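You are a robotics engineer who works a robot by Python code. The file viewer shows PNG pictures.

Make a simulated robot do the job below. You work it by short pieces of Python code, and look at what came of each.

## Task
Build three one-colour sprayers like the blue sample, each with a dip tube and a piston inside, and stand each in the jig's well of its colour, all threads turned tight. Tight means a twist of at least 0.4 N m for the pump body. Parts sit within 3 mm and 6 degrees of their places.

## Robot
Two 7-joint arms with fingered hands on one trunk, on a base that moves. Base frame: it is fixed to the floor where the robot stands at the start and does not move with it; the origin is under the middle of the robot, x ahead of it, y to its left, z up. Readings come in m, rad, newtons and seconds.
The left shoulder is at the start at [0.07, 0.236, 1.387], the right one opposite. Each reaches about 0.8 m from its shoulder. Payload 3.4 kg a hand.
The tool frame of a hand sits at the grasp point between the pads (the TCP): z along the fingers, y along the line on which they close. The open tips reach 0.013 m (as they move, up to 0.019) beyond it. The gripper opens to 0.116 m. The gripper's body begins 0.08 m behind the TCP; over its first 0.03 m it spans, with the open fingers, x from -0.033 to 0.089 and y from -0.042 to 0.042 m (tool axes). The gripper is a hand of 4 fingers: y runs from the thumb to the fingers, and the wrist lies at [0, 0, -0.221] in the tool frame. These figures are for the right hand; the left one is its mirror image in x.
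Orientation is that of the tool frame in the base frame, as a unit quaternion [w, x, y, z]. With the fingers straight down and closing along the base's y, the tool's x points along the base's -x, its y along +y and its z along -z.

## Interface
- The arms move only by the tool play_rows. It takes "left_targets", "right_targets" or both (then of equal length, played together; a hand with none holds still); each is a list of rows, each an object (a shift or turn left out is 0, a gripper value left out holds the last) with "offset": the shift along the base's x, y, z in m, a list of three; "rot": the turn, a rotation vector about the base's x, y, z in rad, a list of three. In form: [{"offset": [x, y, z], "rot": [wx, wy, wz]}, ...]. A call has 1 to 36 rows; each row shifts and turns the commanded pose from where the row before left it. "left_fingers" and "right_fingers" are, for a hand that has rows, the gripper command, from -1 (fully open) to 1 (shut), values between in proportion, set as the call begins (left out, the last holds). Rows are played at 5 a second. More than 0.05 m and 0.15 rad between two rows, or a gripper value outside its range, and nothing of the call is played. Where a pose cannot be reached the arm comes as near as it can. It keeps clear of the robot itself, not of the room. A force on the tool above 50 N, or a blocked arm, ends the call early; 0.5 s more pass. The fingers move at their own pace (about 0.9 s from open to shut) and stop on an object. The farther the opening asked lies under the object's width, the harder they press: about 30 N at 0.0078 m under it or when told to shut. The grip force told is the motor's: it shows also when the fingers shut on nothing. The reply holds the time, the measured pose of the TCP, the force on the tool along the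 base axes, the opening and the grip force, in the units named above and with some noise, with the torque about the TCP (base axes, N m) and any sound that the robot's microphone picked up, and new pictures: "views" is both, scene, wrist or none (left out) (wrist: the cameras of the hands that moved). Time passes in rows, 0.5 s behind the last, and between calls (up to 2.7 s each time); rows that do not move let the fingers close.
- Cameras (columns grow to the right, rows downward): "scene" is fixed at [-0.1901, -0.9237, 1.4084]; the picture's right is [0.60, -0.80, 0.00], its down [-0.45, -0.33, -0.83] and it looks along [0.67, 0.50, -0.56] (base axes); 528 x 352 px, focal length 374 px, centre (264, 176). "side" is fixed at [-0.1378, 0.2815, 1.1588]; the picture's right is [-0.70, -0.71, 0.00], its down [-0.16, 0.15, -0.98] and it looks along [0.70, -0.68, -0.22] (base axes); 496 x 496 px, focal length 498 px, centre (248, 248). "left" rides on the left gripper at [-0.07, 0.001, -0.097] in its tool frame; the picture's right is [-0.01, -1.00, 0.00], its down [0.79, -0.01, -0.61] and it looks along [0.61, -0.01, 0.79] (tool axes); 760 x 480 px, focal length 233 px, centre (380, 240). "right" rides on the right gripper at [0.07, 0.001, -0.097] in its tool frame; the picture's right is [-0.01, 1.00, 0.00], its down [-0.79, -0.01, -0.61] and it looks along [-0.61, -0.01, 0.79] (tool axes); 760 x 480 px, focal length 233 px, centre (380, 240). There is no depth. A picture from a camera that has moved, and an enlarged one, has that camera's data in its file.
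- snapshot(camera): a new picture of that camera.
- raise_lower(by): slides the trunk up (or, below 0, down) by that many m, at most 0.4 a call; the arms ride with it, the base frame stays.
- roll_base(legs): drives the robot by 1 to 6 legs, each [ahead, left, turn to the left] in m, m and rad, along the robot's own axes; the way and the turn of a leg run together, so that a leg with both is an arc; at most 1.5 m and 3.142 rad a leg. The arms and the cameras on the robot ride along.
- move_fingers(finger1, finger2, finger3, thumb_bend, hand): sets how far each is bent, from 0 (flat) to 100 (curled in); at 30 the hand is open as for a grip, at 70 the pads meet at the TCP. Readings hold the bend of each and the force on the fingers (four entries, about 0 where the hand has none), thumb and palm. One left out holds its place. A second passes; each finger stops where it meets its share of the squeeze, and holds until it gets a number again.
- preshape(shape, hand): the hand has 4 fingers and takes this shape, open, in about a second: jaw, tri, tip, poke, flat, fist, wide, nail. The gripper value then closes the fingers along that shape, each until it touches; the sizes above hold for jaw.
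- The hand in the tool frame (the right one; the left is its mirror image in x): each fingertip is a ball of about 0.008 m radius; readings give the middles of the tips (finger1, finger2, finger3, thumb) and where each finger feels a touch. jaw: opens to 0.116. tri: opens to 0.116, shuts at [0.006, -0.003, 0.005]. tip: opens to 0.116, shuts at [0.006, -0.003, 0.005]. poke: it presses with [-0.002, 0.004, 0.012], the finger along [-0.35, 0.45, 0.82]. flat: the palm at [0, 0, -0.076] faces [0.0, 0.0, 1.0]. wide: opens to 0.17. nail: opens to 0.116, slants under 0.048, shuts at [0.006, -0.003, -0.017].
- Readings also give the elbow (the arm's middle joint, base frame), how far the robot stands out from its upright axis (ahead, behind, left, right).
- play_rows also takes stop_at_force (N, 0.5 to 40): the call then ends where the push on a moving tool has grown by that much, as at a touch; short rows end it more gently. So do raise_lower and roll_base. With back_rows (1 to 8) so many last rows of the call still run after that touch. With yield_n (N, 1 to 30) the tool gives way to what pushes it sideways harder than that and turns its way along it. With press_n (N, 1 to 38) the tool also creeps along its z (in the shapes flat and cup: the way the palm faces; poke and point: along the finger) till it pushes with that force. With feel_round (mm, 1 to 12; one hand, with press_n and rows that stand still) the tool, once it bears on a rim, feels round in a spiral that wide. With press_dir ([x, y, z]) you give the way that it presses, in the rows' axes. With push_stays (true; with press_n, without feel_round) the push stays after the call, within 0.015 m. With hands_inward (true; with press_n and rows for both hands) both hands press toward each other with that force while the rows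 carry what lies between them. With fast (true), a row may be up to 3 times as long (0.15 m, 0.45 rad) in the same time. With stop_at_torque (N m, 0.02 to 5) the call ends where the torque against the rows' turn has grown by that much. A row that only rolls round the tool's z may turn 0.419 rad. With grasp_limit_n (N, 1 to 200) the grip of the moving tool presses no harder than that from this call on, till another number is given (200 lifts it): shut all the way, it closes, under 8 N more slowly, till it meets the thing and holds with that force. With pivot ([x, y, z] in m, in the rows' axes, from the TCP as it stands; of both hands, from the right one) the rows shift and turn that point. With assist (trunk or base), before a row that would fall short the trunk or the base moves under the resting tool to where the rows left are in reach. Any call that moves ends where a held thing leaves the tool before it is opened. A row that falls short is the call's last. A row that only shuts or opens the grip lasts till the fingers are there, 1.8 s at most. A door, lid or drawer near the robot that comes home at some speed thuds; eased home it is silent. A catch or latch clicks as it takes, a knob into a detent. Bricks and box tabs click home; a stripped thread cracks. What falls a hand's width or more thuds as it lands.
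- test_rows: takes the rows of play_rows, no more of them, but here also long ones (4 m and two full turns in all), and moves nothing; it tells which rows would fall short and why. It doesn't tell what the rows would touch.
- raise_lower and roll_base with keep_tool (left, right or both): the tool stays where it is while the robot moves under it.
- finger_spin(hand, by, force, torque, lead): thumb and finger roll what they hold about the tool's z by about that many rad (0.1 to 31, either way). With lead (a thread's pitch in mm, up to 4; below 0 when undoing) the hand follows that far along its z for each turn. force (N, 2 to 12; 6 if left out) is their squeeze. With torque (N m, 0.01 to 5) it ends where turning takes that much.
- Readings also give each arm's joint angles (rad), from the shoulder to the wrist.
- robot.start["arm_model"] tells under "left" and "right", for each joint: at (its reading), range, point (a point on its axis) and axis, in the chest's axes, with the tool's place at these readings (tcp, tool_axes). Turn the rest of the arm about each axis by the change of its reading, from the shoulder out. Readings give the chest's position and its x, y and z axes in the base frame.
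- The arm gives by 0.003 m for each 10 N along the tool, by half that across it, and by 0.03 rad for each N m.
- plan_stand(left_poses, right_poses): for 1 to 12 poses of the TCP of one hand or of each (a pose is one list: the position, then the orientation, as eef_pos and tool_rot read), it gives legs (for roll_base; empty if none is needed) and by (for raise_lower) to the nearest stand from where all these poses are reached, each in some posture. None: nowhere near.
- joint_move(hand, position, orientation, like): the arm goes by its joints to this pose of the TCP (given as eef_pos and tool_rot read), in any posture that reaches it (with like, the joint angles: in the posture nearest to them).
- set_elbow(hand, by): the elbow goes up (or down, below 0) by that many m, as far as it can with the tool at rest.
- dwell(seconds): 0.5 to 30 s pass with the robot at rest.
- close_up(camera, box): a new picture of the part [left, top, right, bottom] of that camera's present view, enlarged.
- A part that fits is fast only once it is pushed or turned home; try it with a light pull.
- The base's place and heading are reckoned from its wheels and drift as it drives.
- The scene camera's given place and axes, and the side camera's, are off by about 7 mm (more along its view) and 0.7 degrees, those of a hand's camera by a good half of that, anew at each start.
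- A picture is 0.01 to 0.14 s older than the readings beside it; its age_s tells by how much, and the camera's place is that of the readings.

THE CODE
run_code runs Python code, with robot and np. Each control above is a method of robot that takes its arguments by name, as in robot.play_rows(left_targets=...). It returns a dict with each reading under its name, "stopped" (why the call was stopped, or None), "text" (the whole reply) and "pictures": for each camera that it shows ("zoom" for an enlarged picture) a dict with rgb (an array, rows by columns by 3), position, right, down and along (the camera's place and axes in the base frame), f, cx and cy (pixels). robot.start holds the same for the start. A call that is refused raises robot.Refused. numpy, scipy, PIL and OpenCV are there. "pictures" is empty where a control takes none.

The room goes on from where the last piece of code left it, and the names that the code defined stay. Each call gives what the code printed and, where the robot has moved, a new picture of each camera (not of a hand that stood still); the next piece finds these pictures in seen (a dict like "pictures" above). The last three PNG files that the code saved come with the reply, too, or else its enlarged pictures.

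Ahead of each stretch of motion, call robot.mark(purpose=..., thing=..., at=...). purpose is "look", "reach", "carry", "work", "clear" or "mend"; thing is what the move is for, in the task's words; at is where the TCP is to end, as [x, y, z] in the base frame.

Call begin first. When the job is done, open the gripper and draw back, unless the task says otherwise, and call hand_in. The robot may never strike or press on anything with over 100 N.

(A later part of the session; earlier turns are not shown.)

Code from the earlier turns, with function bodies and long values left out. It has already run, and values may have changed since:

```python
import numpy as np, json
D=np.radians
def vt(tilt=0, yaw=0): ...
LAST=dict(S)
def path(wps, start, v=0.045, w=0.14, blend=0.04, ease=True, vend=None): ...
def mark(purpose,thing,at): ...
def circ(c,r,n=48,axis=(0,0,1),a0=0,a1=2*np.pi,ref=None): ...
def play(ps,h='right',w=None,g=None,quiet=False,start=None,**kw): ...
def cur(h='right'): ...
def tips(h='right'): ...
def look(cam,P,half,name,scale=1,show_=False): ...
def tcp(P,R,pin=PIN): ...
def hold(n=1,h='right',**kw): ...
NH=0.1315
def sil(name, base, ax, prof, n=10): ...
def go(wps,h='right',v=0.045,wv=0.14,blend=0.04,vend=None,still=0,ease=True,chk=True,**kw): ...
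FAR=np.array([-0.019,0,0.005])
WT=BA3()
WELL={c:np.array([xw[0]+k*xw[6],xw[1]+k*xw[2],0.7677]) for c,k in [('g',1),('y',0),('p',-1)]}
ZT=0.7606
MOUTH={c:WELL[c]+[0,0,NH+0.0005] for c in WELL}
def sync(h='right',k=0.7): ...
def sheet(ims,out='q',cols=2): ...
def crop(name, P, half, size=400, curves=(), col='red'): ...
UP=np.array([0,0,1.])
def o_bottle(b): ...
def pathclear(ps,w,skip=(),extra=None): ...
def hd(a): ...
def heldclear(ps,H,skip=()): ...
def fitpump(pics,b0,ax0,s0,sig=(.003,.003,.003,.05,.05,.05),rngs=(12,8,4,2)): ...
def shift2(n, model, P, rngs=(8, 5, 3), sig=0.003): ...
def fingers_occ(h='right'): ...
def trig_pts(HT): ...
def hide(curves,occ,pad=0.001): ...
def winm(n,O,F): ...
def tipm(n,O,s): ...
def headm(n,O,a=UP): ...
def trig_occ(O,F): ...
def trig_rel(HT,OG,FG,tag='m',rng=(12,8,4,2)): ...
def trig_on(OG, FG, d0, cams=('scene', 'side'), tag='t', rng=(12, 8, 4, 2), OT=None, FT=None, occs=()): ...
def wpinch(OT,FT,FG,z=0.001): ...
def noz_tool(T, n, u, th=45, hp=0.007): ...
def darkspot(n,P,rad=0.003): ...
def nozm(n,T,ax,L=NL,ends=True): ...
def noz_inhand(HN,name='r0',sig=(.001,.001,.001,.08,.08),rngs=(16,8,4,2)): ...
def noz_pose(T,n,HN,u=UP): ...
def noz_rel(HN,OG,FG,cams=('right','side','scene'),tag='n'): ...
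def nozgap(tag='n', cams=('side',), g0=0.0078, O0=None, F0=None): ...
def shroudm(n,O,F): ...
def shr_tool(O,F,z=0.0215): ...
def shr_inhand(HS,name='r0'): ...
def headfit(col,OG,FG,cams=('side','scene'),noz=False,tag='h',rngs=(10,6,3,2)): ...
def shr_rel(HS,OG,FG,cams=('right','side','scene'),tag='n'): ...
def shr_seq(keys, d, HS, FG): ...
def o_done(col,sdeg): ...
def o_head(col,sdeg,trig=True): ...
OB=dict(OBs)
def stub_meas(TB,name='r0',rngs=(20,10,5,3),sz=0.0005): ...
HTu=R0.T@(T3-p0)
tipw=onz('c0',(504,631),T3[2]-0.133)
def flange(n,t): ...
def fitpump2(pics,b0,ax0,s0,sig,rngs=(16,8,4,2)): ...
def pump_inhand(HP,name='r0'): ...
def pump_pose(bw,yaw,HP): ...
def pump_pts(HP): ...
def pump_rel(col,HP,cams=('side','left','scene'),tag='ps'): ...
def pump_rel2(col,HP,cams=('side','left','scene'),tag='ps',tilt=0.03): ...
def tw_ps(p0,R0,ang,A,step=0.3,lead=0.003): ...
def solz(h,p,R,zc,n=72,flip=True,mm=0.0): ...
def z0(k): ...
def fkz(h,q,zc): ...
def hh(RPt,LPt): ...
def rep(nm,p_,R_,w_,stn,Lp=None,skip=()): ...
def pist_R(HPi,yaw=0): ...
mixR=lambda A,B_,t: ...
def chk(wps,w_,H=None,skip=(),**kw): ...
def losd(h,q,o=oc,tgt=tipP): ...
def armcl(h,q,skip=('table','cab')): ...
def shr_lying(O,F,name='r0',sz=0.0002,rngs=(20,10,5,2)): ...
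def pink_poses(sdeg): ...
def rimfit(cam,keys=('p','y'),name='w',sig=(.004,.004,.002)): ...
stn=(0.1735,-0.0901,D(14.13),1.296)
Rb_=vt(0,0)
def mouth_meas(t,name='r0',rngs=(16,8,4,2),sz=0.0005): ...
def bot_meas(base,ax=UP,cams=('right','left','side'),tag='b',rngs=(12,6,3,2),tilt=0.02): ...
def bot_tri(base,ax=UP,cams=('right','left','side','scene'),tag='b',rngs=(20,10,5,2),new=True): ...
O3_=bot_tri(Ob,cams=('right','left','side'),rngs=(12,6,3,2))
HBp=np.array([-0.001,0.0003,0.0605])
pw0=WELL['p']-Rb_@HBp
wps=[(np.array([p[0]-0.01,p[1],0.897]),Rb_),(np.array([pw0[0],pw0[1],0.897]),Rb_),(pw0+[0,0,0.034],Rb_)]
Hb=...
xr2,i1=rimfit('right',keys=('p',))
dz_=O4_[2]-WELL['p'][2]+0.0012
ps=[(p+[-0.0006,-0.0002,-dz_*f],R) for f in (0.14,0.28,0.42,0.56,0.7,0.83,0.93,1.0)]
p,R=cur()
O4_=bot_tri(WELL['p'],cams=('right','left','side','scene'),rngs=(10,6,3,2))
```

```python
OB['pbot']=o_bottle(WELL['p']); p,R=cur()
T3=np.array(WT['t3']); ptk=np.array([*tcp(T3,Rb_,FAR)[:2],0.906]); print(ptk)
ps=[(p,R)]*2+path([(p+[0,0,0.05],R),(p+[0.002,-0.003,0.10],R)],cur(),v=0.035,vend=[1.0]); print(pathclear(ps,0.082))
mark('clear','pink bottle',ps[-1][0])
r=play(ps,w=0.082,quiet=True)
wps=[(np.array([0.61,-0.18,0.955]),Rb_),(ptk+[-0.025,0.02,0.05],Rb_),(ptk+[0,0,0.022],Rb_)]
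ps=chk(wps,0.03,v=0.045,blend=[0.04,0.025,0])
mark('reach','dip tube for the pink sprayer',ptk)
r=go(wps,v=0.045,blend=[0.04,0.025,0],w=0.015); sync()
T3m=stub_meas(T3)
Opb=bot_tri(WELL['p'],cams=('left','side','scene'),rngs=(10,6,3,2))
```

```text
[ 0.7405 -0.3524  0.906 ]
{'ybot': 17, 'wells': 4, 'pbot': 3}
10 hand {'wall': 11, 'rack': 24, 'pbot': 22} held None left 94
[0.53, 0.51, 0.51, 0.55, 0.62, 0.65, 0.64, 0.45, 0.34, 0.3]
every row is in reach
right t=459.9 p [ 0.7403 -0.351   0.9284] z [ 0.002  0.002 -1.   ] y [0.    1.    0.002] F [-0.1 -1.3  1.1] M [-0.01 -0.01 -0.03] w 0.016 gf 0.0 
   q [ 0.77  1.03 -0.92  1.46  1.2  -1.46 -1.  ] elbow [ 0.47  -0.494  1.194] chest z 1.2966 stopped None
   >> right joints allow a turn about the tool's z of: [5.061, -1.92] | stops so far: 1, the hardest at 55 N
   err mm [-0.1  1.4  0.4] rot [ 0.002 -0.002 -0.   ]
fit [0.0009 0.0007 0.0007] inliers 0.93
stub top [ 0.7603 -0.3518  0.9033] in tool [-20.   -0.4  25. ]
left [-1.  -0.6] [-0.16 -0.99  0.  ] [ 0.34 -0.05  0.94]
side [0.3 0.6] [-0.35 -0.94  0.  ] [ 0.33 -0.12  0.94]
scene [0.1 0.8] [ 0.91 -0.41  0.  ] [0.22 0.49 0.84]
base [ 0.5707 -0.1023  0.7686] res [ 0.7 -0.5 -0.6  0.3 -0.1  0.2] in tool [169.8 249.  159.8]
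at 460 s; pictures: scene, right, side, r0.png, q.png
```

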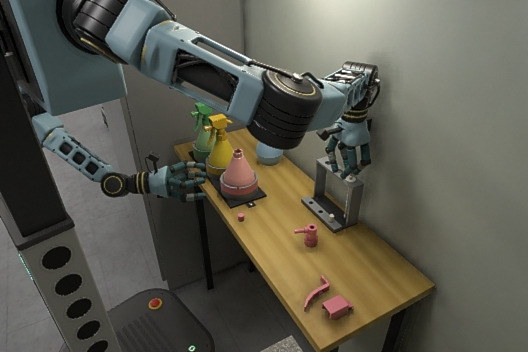

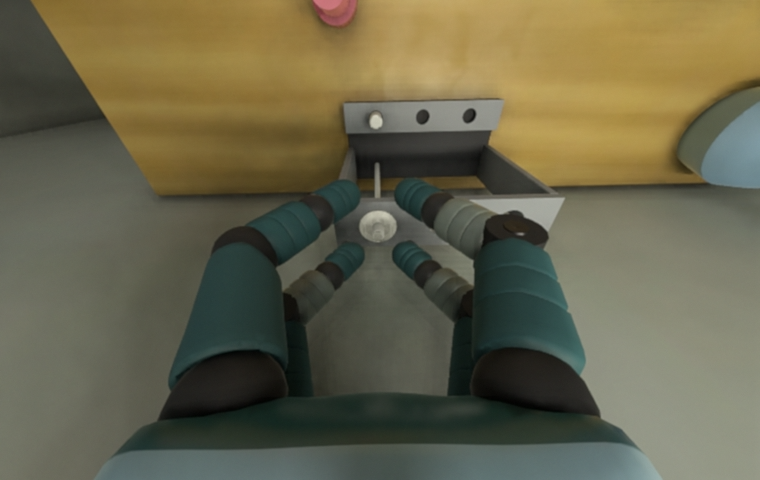

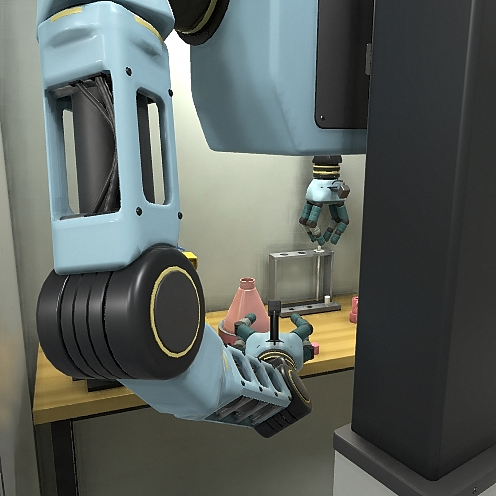

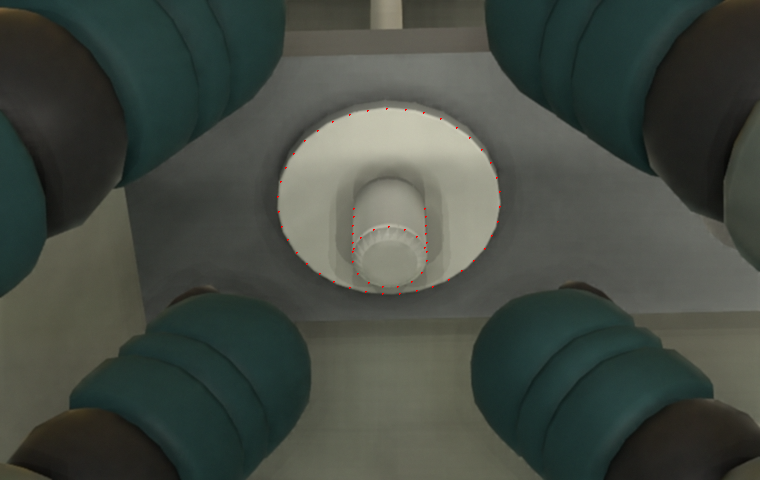

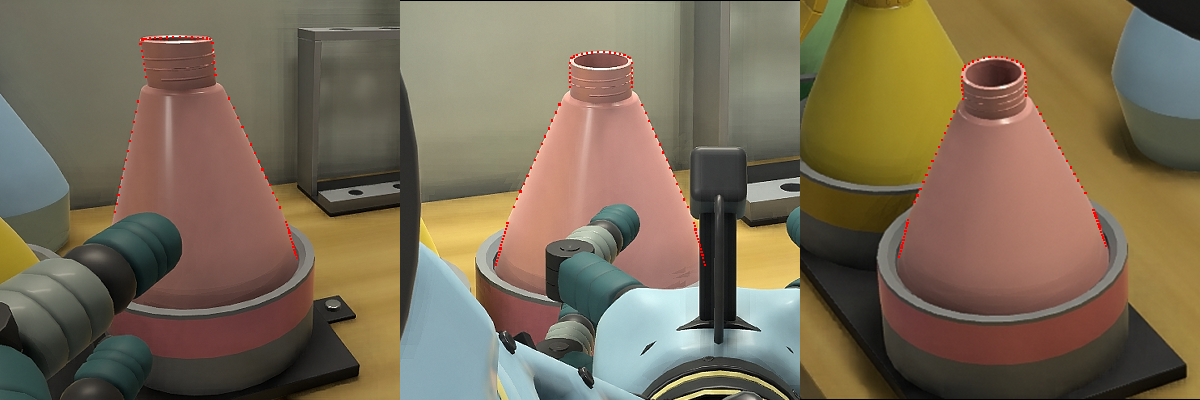

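```python
MOUTH['p']=np.array([0.5706,-0.1024,0.8997])
ptk=np.array([*tcp(T3m,Rb_,FAR)[:2],0.9063])
r=go([(ptk,Rb_)],v=0.009,vend=[0.3,0.7]); sync()
T3m=stub_meas(T3m,rngs=(12,6,3,2)); tips()
print(HTu if 'HTu' in globals() else None, tipw, flange)
```

```text
right t=461.2 p [ 0.7413 -0.3518  0.908 ] z [-0.     0.002 -1.   ] y [0.    1.    0.002] F [-0.5  0.2 -0.9] M [-0.02  0.01 -0.02] w 0.016 gf 0.1 
   q [ 0.75  1.01 -0.94  1.42  1.19 -1.42 -1.02] elbow [ 0.47  -0.482  1.19 ] chest z 1.2966 stopped None
   >> right joints allow a turn about the tool's z of: [5.236, -1.92] | stops so far: 1, the hardest at 55 N
   err mm [-0.   0.   1.7] rot [ 0.002  0.    -0.   ]
fit [ 0.0005  0.0009 -0.    ] inliers 0.72
stub top [ 0.7609 -0.3509  0.9033] in tool [-19.5   0.9   4.2]
tips [[19.6, 15.8, 5.5], [-18.2, 15.0, 4.2], [-19.1, -16.8, 5.0], [18.3, -16.1, 4.2]] forces [0.1, 0.0, 0.1, 0.0, 0.0, 0.1] bend [65.0, 65.0, 65.0, 64.0]
[-0.0192  0.0004  0.0032] [ 0.7589 -0.3122  0.919 ] <function flange at 0x7fdda9113560>
at 461 s; pictures: scene, right, left, side, r0.png
```

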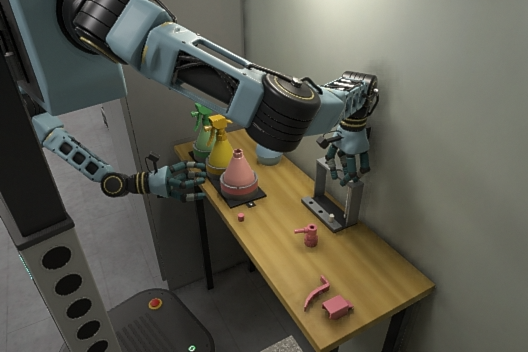

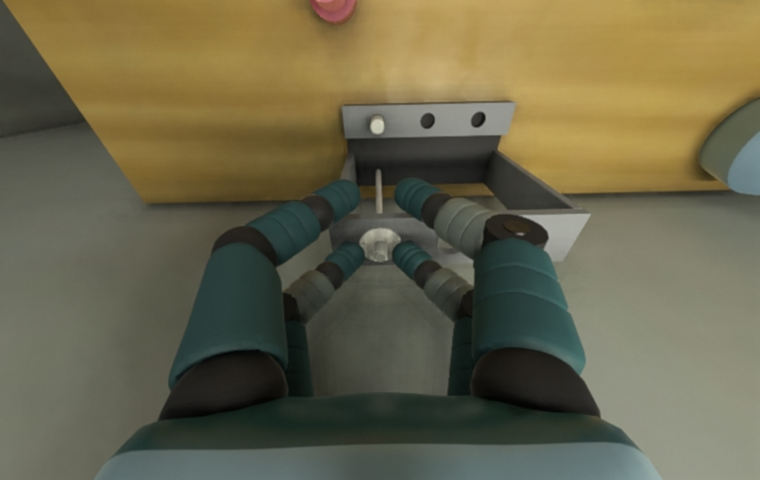

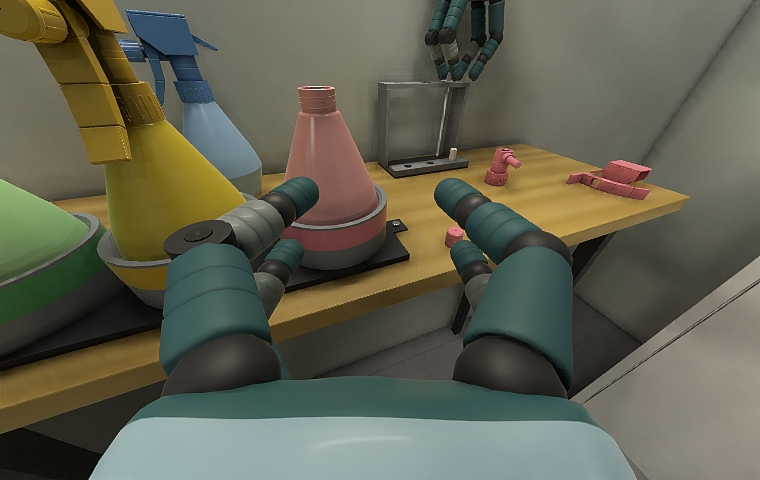

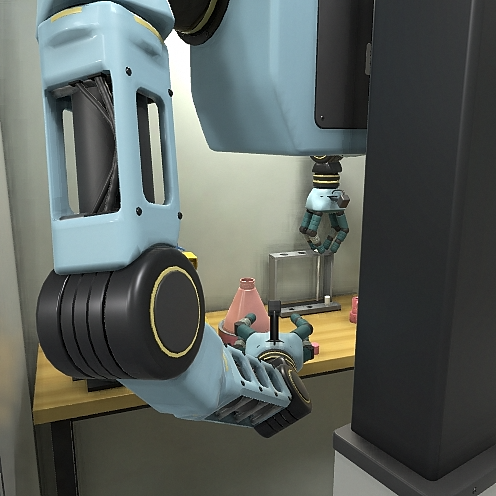

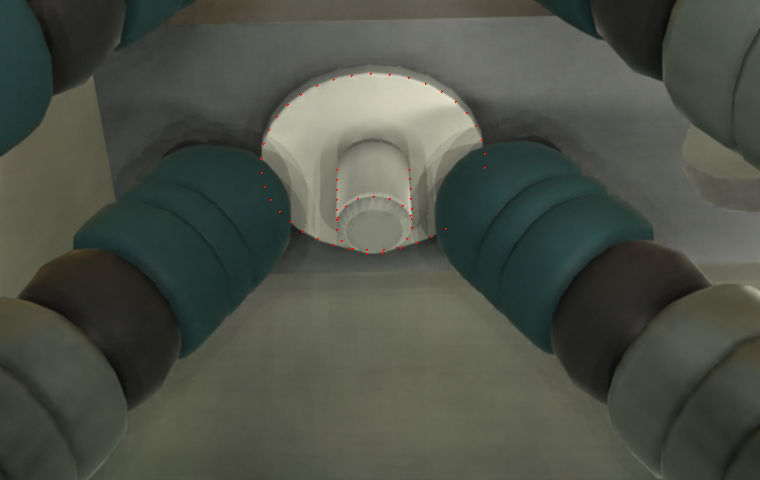

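```python
p,R=cur(); p1=p+[0.0003,0.0008,-0.0013]
r=play([(p1,R)],grasp_limit_n=4,quiet=True); r=hold(3,g=1); sync(); tips()
T3m=stub_meas(T3m,rngs=(12,6,3,2)); p,R=cur(); HTp=R.T@(T3m-p)
```

```text
right t=463.4 p [ 0.7431 -0.3508  0.9051] z [ 0.002  0.002 -1.   ] y [0.    1.    0.002] F [-0.6  0.2  0.4] M [ 0.01  0.01 -0.03] w 0.0032 gf 4.2 
   q [ 0.75  1.   -0.94  1.41  1.18 -1.41 -1.02] elbow [ 0.473 -0.483  1.187] chest z 1.2966 stopped None
   >> right joints allow a turn about the tool's z of: [5.236, -1.92] | stops so far: 1, the hardest at 55 N
   err mm [ 1.4  0.2 -1.1] rot [ 0.002 -0.002 -0.   ]
tips [[19.2, 6.8, 3.8], [-18.7, 12.2, 3.5], [-18.9, -11.1, 4.0], [18.8, -6.8, 4.6]] forces [0.0, 3.4, 3.5, 0.1, 0.1, 0.0] bend [71.0, 67.0, 68.0, 72.0]
fit [ 0.0013  0.0009 -0.0005] inliers 0.49
stub top [ 0.7622 -0.35    0.9028] in tool [-19.6   0.8   2.6]
at 463 s; pictures: scene, right, side, r0.png
```

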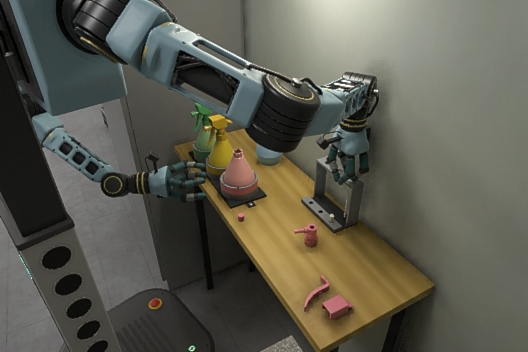

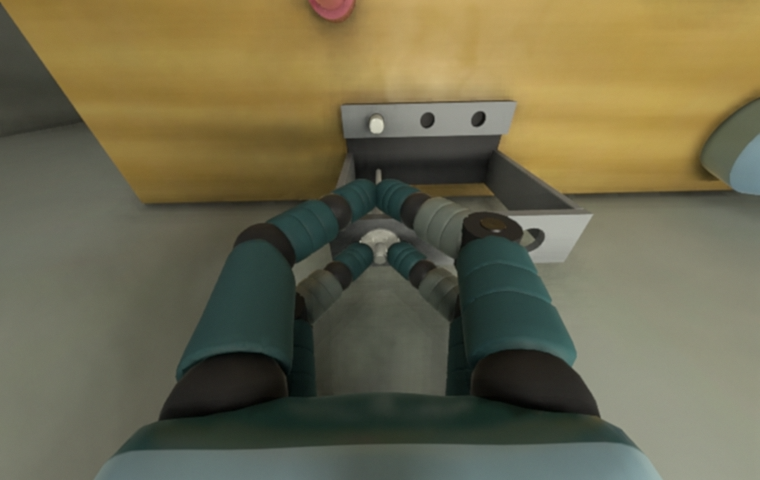

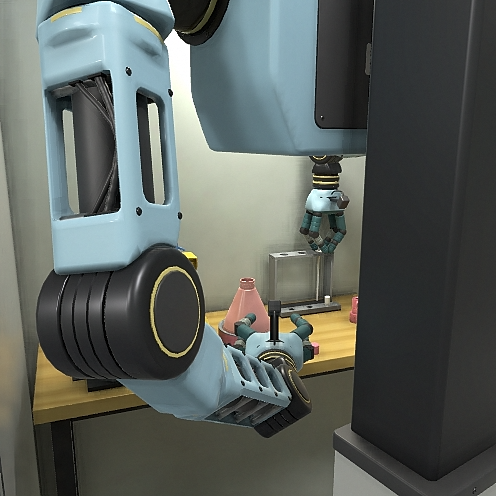

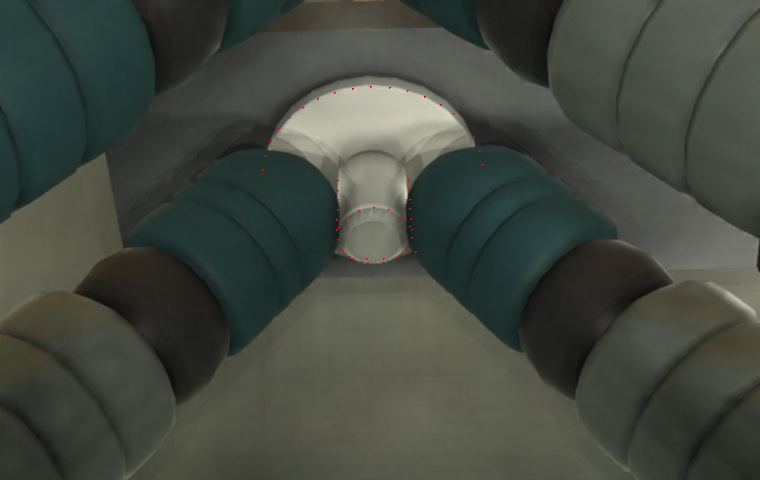

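```python
p,R=cur(); ph_=MOUTH['p']-Rb_@HTp; ph_[2]=1.052
wps=[(p+[-0.0015,-0.0005,0.03],Rb_),(p+[-0.002,-0.0005,0.155],Rb_),(ph_+[0.01,-0.02,0.006],Rb_),(ph_,Rb_)]
Ht=[[*(HTp+[0,0,l]),0.003] for l in np.linspace(0.02,0.134,8)]
ps=chk(wps,0.005,Ht,skip=('rack',),v=0.035,blend=[0.01,0.014,0.015,0])
mark('carry','dip tube for the pink sprayer',[ph_[0],ph_[1],0.9145])
r=go(wps,v=0.035,blend=[0.01,0.014,0.015,0]); sync(); tips()
p,R=cur(); tipw=p+R@(HTp+[0,0,0.134]); ims=[]
for cam in ('side','left','scene','right'):
    look(cam,MOUTH['p']+[0,0,0.008],0.03,'v'+cam); ims.append(crop('v'+cam,MOUTH['p']+[0,0,0.008],0.03,400,[circ(MOUTH['p'],0.0115,30),circ(tipw,0.002,10)]))
sheet(ims,'q',4)
```

```text
16 hand {'wall': 9} held {'table': 19, 'pbot': 13} left 175
[0.28, 0.29, 0.29, 0.29, 0.29, 0.46, 0.48, 0.48, 0.48, 0.48, 0.42, 0.38, 0.35, 0.34, 0.35, 0.36]
every row is in reach
right t=467.8 p [ 0.5493 -0.1047  1.0511] z [ 0.002  0.002 -1.   ] y [0.    1.    0.002] F [ 0.1 -0.6  0.3] M [-0.02 -0.01 -0.02] w 0.0018 gf 4.2 
   q [ 1.19  0.71 -1.28  2.17  1.35 -1.76  0.07] elbow [ 0.544 -0.407  1.22 ] chest z 1.2979 stopped None
   >> right joints allow a turn about the tool's z of: [2.967, -2.967] | stops so far: 1, the hardest at 55 N
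   err mm [-1.8 -1.4 -0.9] rot [ 0.002 -0.002 -0.   ]
tips [[19.2, 6.8, 3.8], [-18.3, 11.0, 5.4], [-19.6, -9.5, 4.3], [18.8, -6.8, 4.6]] forces [0.0, 3.1, 3.3, 0.0, 0.0, 0.0] bend [71.0, 68.0, 70.0, 72.0]
at 468 s; pictures: scene, right, left, side, q.png
```

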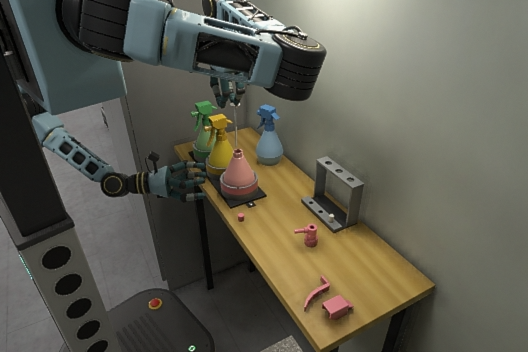

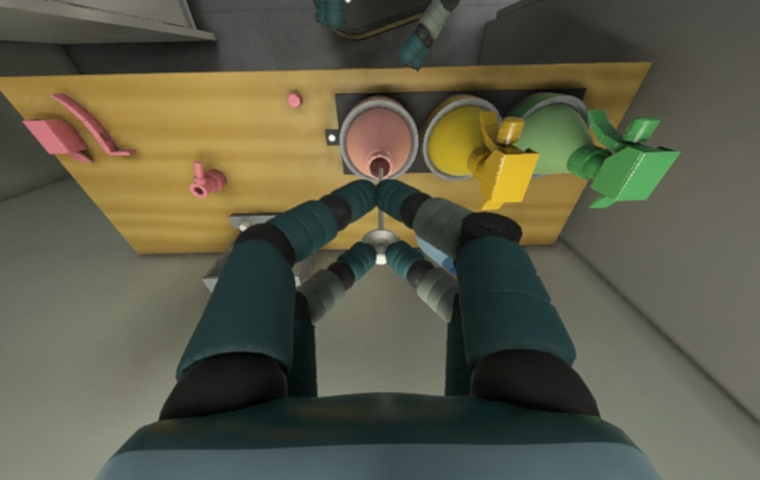

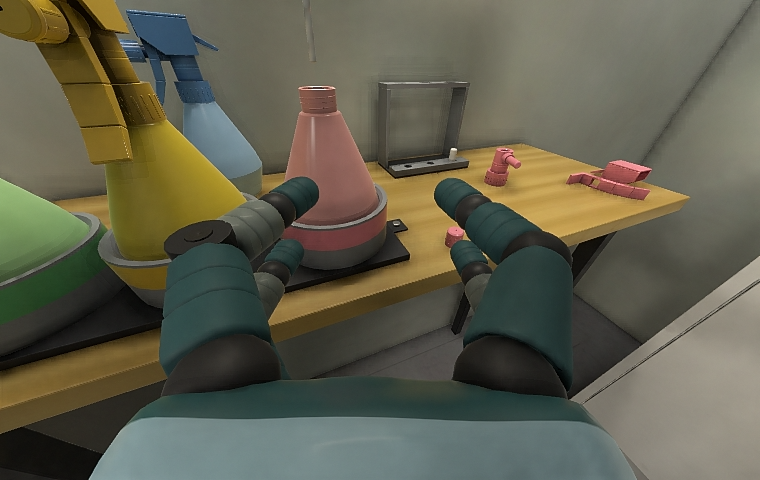

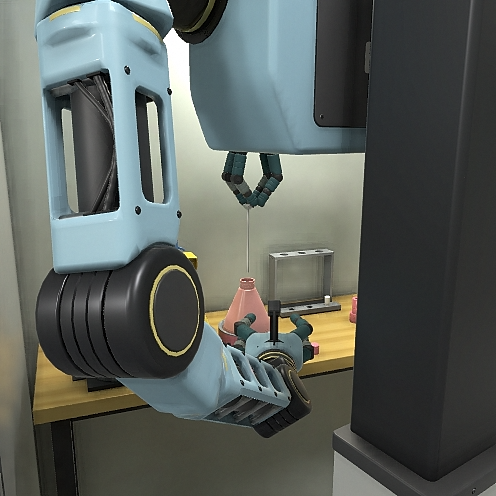

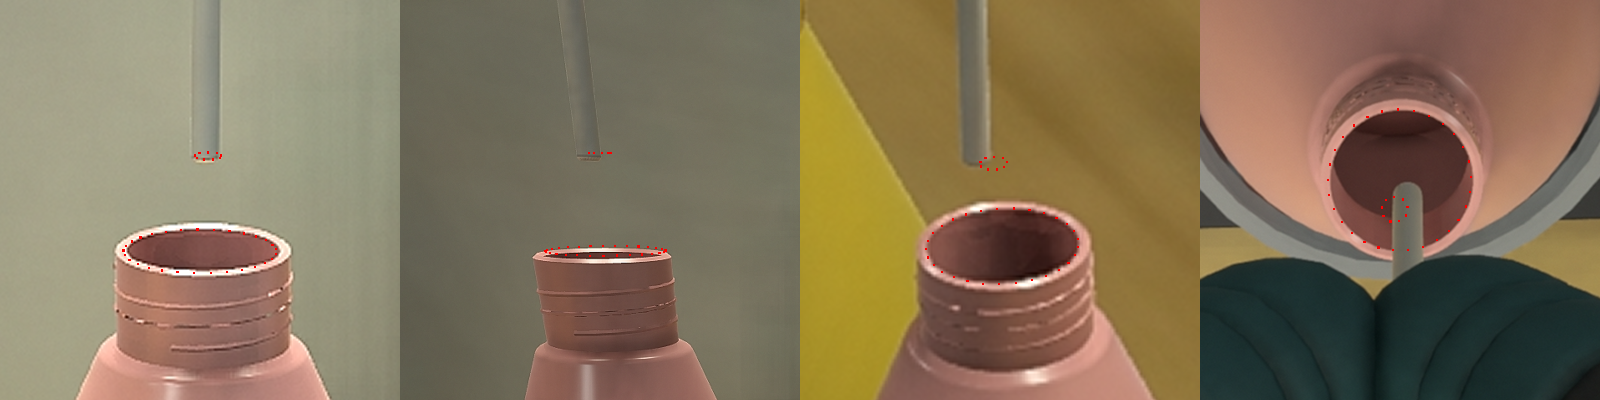

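```python
import inspect
p,R=cur(); print(p,R, LAST['right_gripper_width'])
M=MOUTH['p']
ims=[]
for cam in ('side','scene','left','right'):
    look(cam,M+[0,0,0.02],0.06,'a'+cam); ims.append(crop('a'+cam,M+[0,0,0.02],0.06,400))
sheet(ims,'q',4)
tg=M-R@HTp; print(tg)
ps=chk([(np.array([tg[0],tg[1],1.02]),R),(np.array([tg[0],tg[1],0.926]),R)],0.012,v=0.03)
```

```text
[ 0.5498 -0.1042  1.0514] [[-1.      0.0001  0.0005]
 [ 0.0001  1.      0.0008]
 [-0.0005  0.0008 -1.    ]] 0.0018
[ 0.551  -0.1032  0.9023]
7 hand {'pbot': 14} held None left 67
[0.36, 0.37, 0.4, 0.43, 0.46, 0.48, 0.49]
every row is in reach
at 468 s; pictures: scene, side, q.png
```

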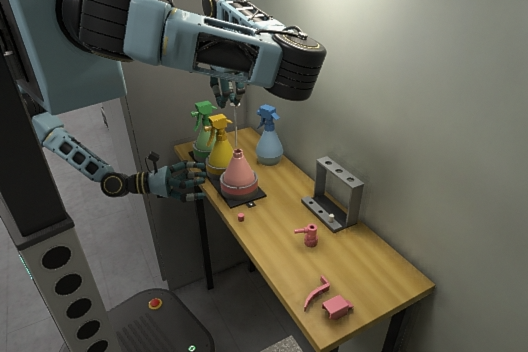

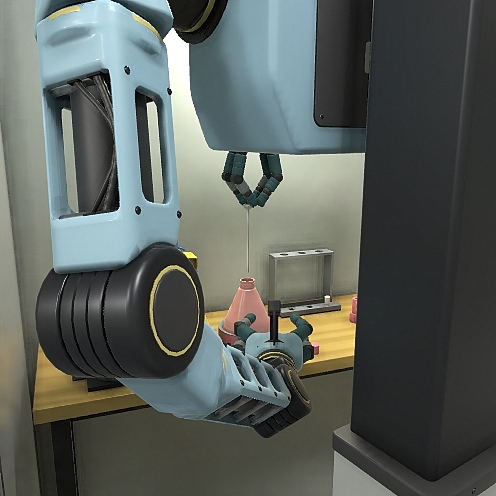

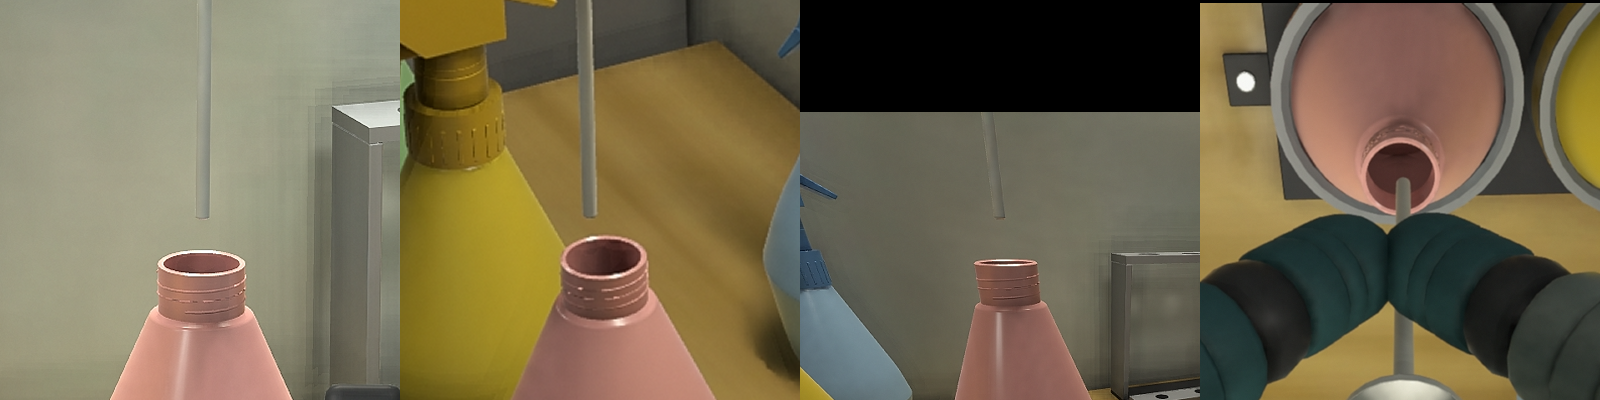

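```python
mark('carry','dip tube',[tg[0],tg[1],0.9145])
r=go([(np.array([tg[0],tg[1],1.02]),R),(np.array([tg[0],tg[1],0.926]),R)],v=0.025,still=1); sync()
p,R=cur(); t=p+R@HTp; print('stub top',t)
ims=[]; A=[];bb=[]
for cam in ('side','left','scene'):
    n='a'+cam; look(cam,M+[0,0,0.005],0.035,n); occ=fingers_occ()
    nm=hide(sil(n,M-[0,0,NH],UP,[(0.092,0.0261),(0.113,0.0171)],14)+sil(n,M-[0,0,NH],UP,[(0.119,0.0133),(0.131,0.0133)],8),occ)
    fm=hide(flange(n,t),occ,0.0005)
    xa,e1,e2=shift2(n,lambda d:[(k,C+d) for k,C in nm],M,rngs=(14,8,4,2)); xb,_,_=shift2(n,lambda d:[(k,C+d) for k,C in fm],M,rngs=(14,8,4,2))
    A+=[e1]; bb+=[(t-M)@e1+xb[0]-xa[0]]; print(cam,np.round(1000*xa,1),np.round(1000*xb,1),'across %.1f'%(1000*bb[-1]),np.round(e1,2))
    ims.append(crop(n,M+[0,0,0.005],0.035,530,[C+e1*xa[0]+e2*xa[1] for _,C in nm]+[C+e1*xb[0]+e2*xb[1] for _,C in fm]))
sheet(ims,'q',3); A=np.array(A)[:,:2]; d=np.linalg.lstsq(A,bb,rcond=None)[0]; print(np.round(1000*d,1),np.round(1000*(A@d-bb),1))
```

```text
right t=469.7 p [ 0.5507 -0.103   0.928 ] z [-0.     0.002 -1.   ] y [0.    1.    0.002] F [0.1 0.2 0.1] M [ 0.   -0.01  0.01] w 0.0018 gf 4.2 
   q [ 0.99  0.7  -1.45  2.03  1.06 -1.53 -0.01] elbow [ 0.52  -0.406  1.178] chest z 1.2979 stopped None
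   >> right joints allow a turn about the tool's z of: [3.491, -3.142] | stops so far: 1, the hardest at 55 N
   err mm [-0.3  0.2  2. ] rot [ 0.001  0.001 -0.   ]
stub top [ 0.5704 -0.1022  0.9248]
side [ 0.5 -0.1] [0.4 2.3] across -0.2 [-0.35 -0.94  0.  ]
left [-0.9 -1.3] [-0.9  1.2] across -0.1 [-0.16 -0.99  0.  ]
scene [ 0.3 -0.3] [-1.2  2.9] across -1.7 [ 0.91 -0.41  0.  ]
[-1.6  0.6] [ 0.2 -0.2  0. ]
at 470 s; pictures: scene, right, side, q.png
```

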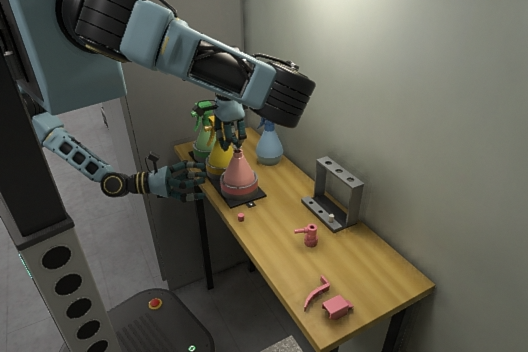

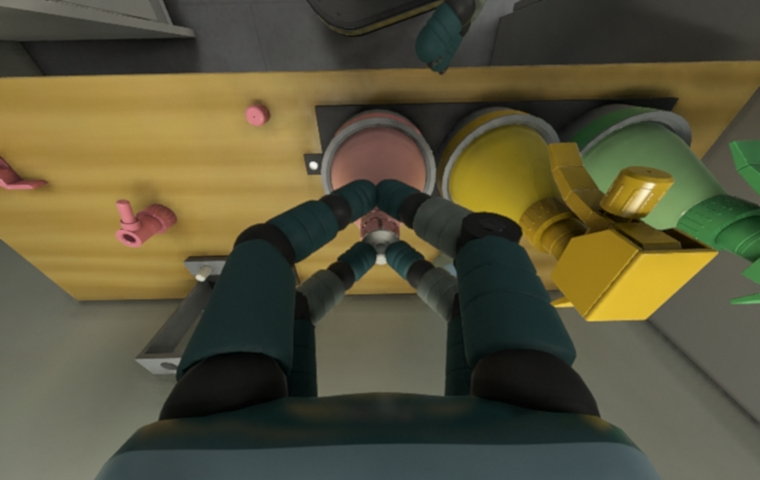

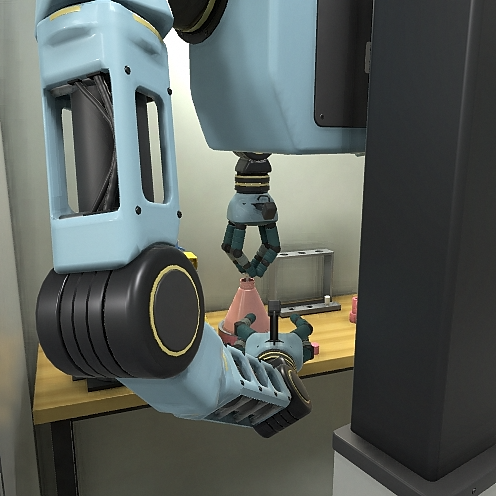

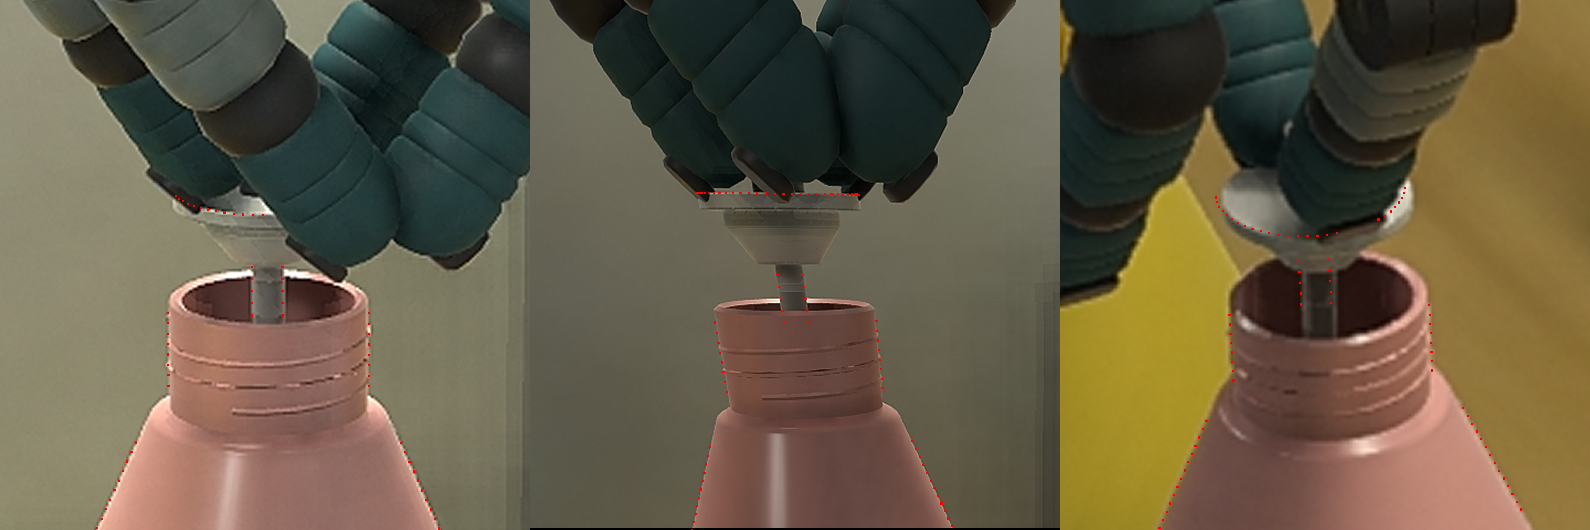

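```python
p,R=cur(); p1=p-np.r_[d,0]; 
r=play([(np.r_[p1[:2],0.9225],R),(np.r_[p1[:2],0.918],R),(np.r_[p1[:2],0.9155],R),(np.r_[p1[:2],0.9145],R)],stop_at_force=2); sync()
ims=[]
for cam in ('side','left','scene'):
    n='a'+cam; look(cam,M+[0,0,0.005],0.035,n); ims.append(crop(n,M+[0,0,0.005],0.035,530))
sheet(ims,'q',3)
```

```text
right t=471.4 p [ 0.5529 -0.1036  0.9154] z [ 0.004  0.003 -1.   ] y [0.    1.    0.003] F [-0.9 -0.   1. ] M [ 0.   -0.05 -0.02] w 0.0018 gf 4.4 
   q [ 0.97  0.7  -1.47  2.    1.03 -1.5  -0.02] elbow [ 0.52  -0.404  1.17 ] chest z 1.2979 stopped stopped in row 4 (right hand): the force on the tool changed by as much as was asked; the commanded pose now lies on the row's line, as far along as the tool got
   >> right joints allow a turn about the tool's z of: [3.665, -3.142] | stops so far: 1, the hardest at 55 N | stopped in row 4 (right hand): the force on the tool changed by as much as was asked; the commanded pose now lies on the row's line, as far along as the tool got
at 471 s; pictures: scene, right, side, q.png
```

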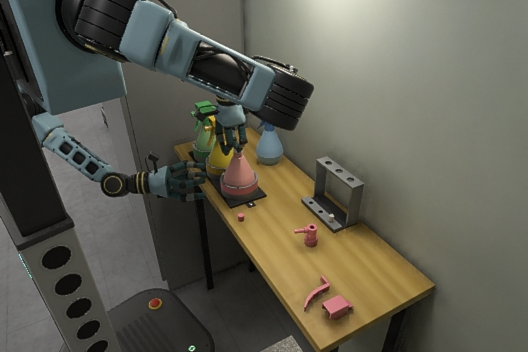

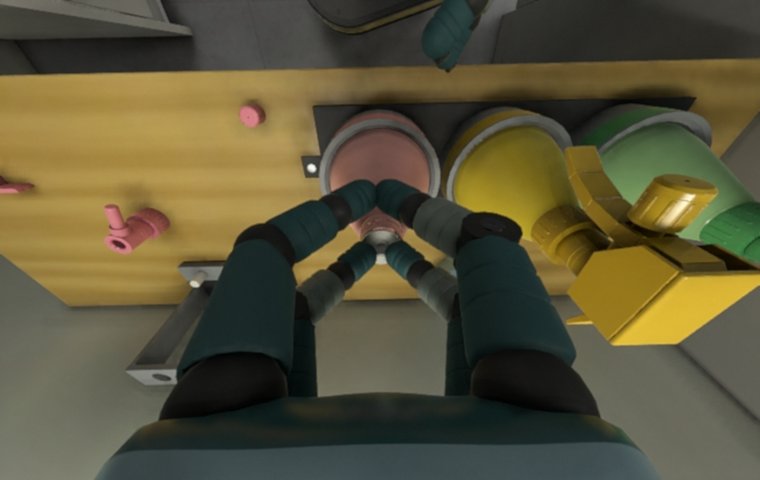

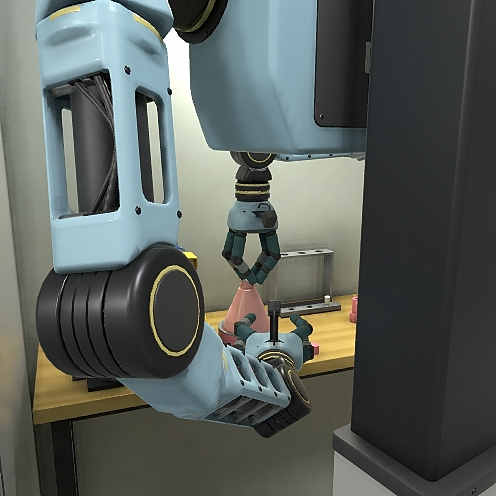

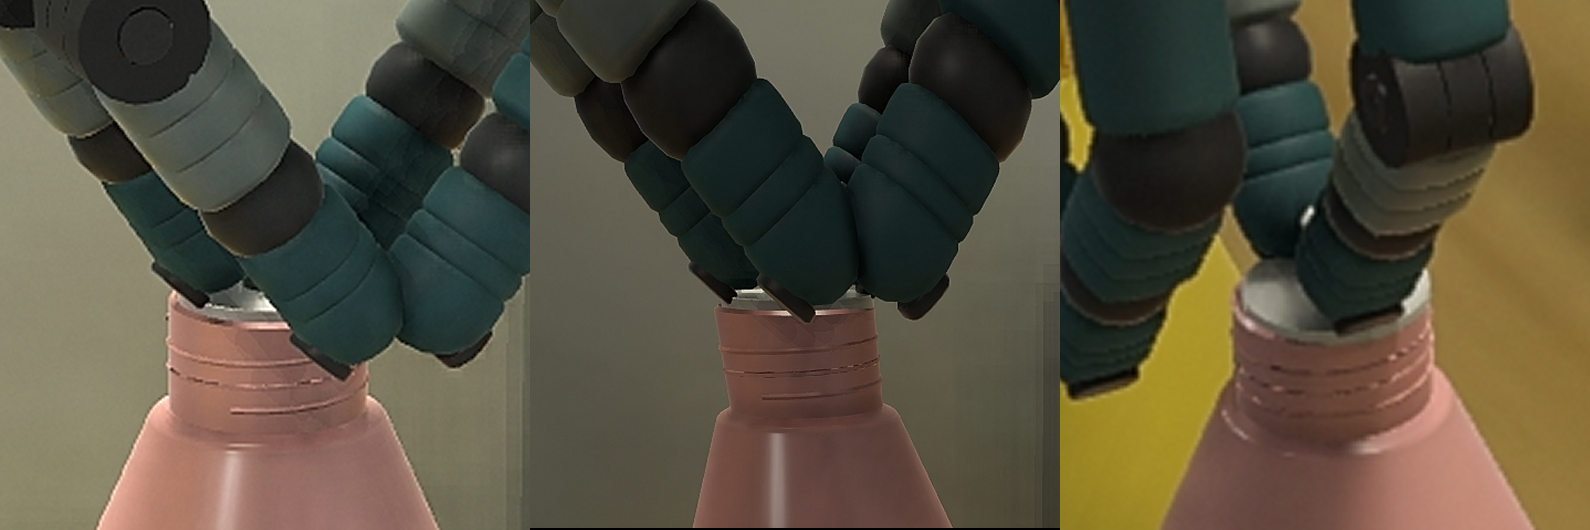

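```python
b0=np.array([0.6304,-0.3808,ZT])
look('right',b0+[0,0,0.025],0.05,'r0'); look('scene',b0+[0,0,0.025],0.05,'s0')
for pics in (['r0'],['s0'],['r0','s0']):
    b,a_,s_,mm=fitpump(pics,b0,UP,hd(D(165)),(.003,.003,.0005,.002,.002,.1),rngs=(16,8,4,2)); print(pics,b,np.degrees(np.arctan2(s_[1],s_[0])))
sheet([crop(n,b+[0,0,0.025],0.05,500,[C for k,C in mm if k==n]) for n in ('r0','s0')],'q',2)
bP,sP=b,s_
st_=(stn[0],stn[1],stn[2],LAST['chest position'][2])
for yaw in (75,-105):
    rep('pick %d'%yaw,np.r_[b[:2],ZT+0.017],vt(0,yaw),0.03,st_,skip=('ppump',))
for yaw in range(-210,181,30):
    rep('well %d'%yaw,np.r_[M[:2],WELL['p'][2]+0.137],vt(0,yaw),0.022,st_,skip=('pbot',))
print(LAST['right_joint angles'])
```

```text
fit [-0.0004  0.007   0.0038  0.0175  0.0003 -0.0701] inliers 0.70
['r0'] [ 0.63   -0.3735  0.7644] 160.9869324146648
fit [-0.0001 -0.0005  0.     -0.0003  0.0002 -0.0878] inliers 0.64
['s0'] [ 0.6303 -0.3813  0.7606] 159.96837952779245
fit [ 0.0023  0.0019 -0.0009  0.0238 -0.0005 -0.0409] inliers 0.53
['r0', 's0'] [ 0.6328 -0.3784  0.7597] 162.66230883775054
pick 75 [ 0.633 -0.378  0.778] {'table': 3, 'rack': 27, 'pis': 25} L None 0.83 [ 0.75  1.16 -1.5   1.53  1.22 -0.88 -2.15]
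pick -105 [ 0.633 -0.378  0.778] {'table': 3, 'rack': 27, 'pis': 25} L None 0.83 [ 0.75  1.16 -1.5   1.53  1.22 -0.88  0.99]
well -210 [ 0.571 -0.102  0.905] {} L None 0.6 [ 1.28  0.66 -1.81  1.91 -1.94  1.27  0.53]
well -180 [ 0.571 -0.102  0.905] {} L None 0.6 [ 1.28  0.66 -1.81  1.91 -1.94  1.27  0.01]
well -150 [ 0.571 -0.102  0.905] {} L None 0.6 [ 1.28  0.66 -1.81  1.91 -1.94  1.27 -0.51]
well -120 [ 0.571 -0.102  0.905] {} L None 0.6 [ 1.28  0.66 -1.81  1.91  1.21 -1.27  2.1 ]
well -90 [ 0.571 -0.102  0.905] {} L None 0.6 [ 1.28  0.66 -1.81  1.91  1.21 -1.27  1.58]
well -60 [ 0.571 -0.102  0.905] {} L None 0.6 [ 1.28  0.66 -1.81  1.91  1.21 -1.27  1.06]
well -30 [ 0.571 -0.102  0.905] {} L None 0.6 [ 1.28  0.66 -1.81  1.91  1.21 -1.27  0.53]
well 0 [ 0.571 -0.102  0.905] {} L None 0.6 [ 1.28  0.66 -1.81  1.91  1.21 -1.27  0.01]
well 30 [ 0.571 -0.102  0.905] {} L None 0.6 [ 1.28  0.66 -1.81  1.91  1.21 -1.27 -0.51]
well 60 [ 0.571 -0.102  0.905] {} L None 0.6 [ 1.28  0.66 -1.81  1.91  1.21 -1.27 -1.04]
well 90 [ 0.571 -0.102  0.905] {} L None 0.6 [ 1.28  0.66 -1.81  1.91  1.21 -1.27 -1.56]
well 120 [ 0.571 -0.102  0.905] {} L None 0.6 [ 1.28  0.66 -1.81  1.91  1.21 -1.27 -2.09]
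well 150 [ 0.571 -0.102  0.905] {} L None 0.6 [ 1.28  0.66 -1.81  1.91 -1.94  1.27  0.53]
well 180 [ 0.571 -0.102  0.905] {} L None 0.6 [ 1.28  0.66 -1.81  1.91 -1.94  1.27  0.01]
[0.972, 0.695, -1.468, 2.004, 1.035, -1.503, -0.019]
at 471 s; pictures: q.png
```

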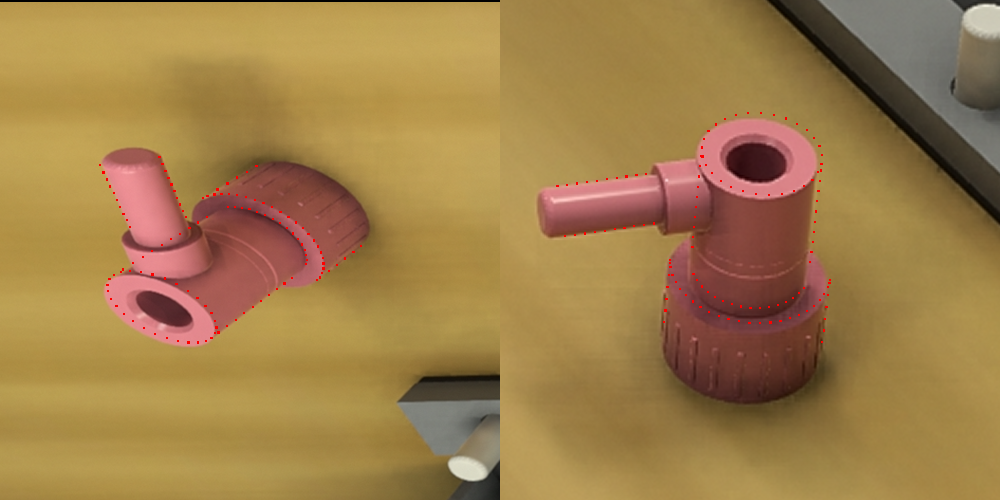

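```python
bP=np.array([0.6303,-0.3810,ZT]); yP=70.5
p,R=cur(); R1=vt(0,yP); ph=np.r_[bP[:2],ZT+0.08]
wps=[(p+[0,0,0.03],R),(np.array([0.60,-0.25,0.935]),mixR(R,R1,0.55)),(ph+[0,0,0.04],R1),(ph,R1)]
ps=chk(wps,0.03,blend=0.03)
print([pathclear([q],0.03) for q in ps])
```

```text
13 hand {'ppump': 21, 'pbot': 22} held None left 69
[0.48, 0.44, 0.42, 0.4, 0.4, 0.41, 0.44, 0.48, 0.54, 0.62, 0.7, 0.75, 0.77]
every row is in reach
[{'pbot': 22}, {}, {}, {}, {}, {}, {}, {}, {}, {}, {}, {'ppump': 28}, {'ppump': 21}]
at 471 s; pictures: scene, side
```

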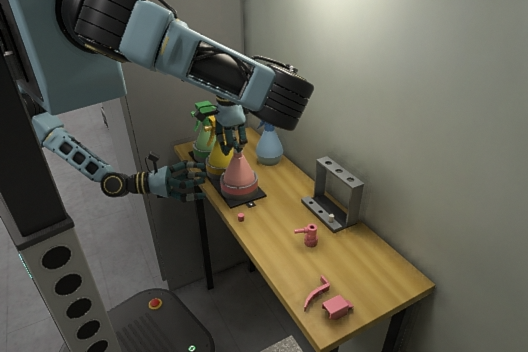

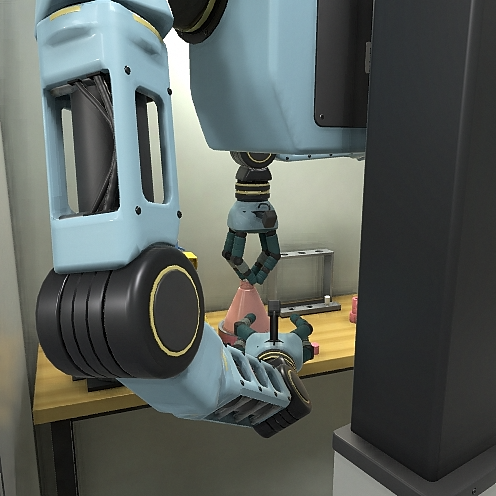

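```python
mark('clear','dip tube',p+[0,0,0.03])
hold(1,w=0.03,quiet=True)
mark('reach','pump body',np.r_[bP[:2],ZT+0.017])
r=go(wps,blend=0.03); sync()
look('right',bP+[0,0,0.025],0.05,'r0')
b,a_,s_,mm=fitpump2(['r0'],bP,UP,hd(D(160)),(.003,.003,.0005,.002,.002,.1)); p,R=cur(); print(b,np.degrees(np.arctan2(s_[1],s_[0])),'in tool',np.round(1000*R.T@(b-p),1))
ims=[crop('r0',b+[0,0,0.025],0.05,400,[C for k,C in mm])]
for cam in ('side','left','scene'):
    n='a'+cam; look(cam,M+[0,0,0.005],0.035,n); ims.append(crop(n,M+[0,0,0.005],0.035,400))
sheet(ims,'q',4)
```

```text
right t=475.7 p [ 0.6292 -0.3818  0.8385] z [ 0.  0. -1.] y [-0.942  0.336  0.   ] F [ 0.3 -0.4  0.4] M [0.02 0.04 0.02] w 0.0301 gf 0.1 
   q [ 0.86  1.32 -1.51  1.75  1.24 -0.99 -2.02] elbow [ 0.432 -0.532  1.237] chest z 1.2962 stopped None
   >> right joints allow a turn about the tool's z of: [5.061, -0.873] | stops so far: 1, the hardest at 55 N
   err mm [-1.1 -0.8 -2.1] rot [ 0.     0.    -0.002]
fit [ 1.1  0.8 -0.2] [-0.   0.   1.3] [] inliers 0.72
[ 0.6314 -0.3802  0.7604] 161.32170874225554 in tool [-1.9 -1.3 78.7]
at 476 s; pictures: scene, right, left, side, q.png
```

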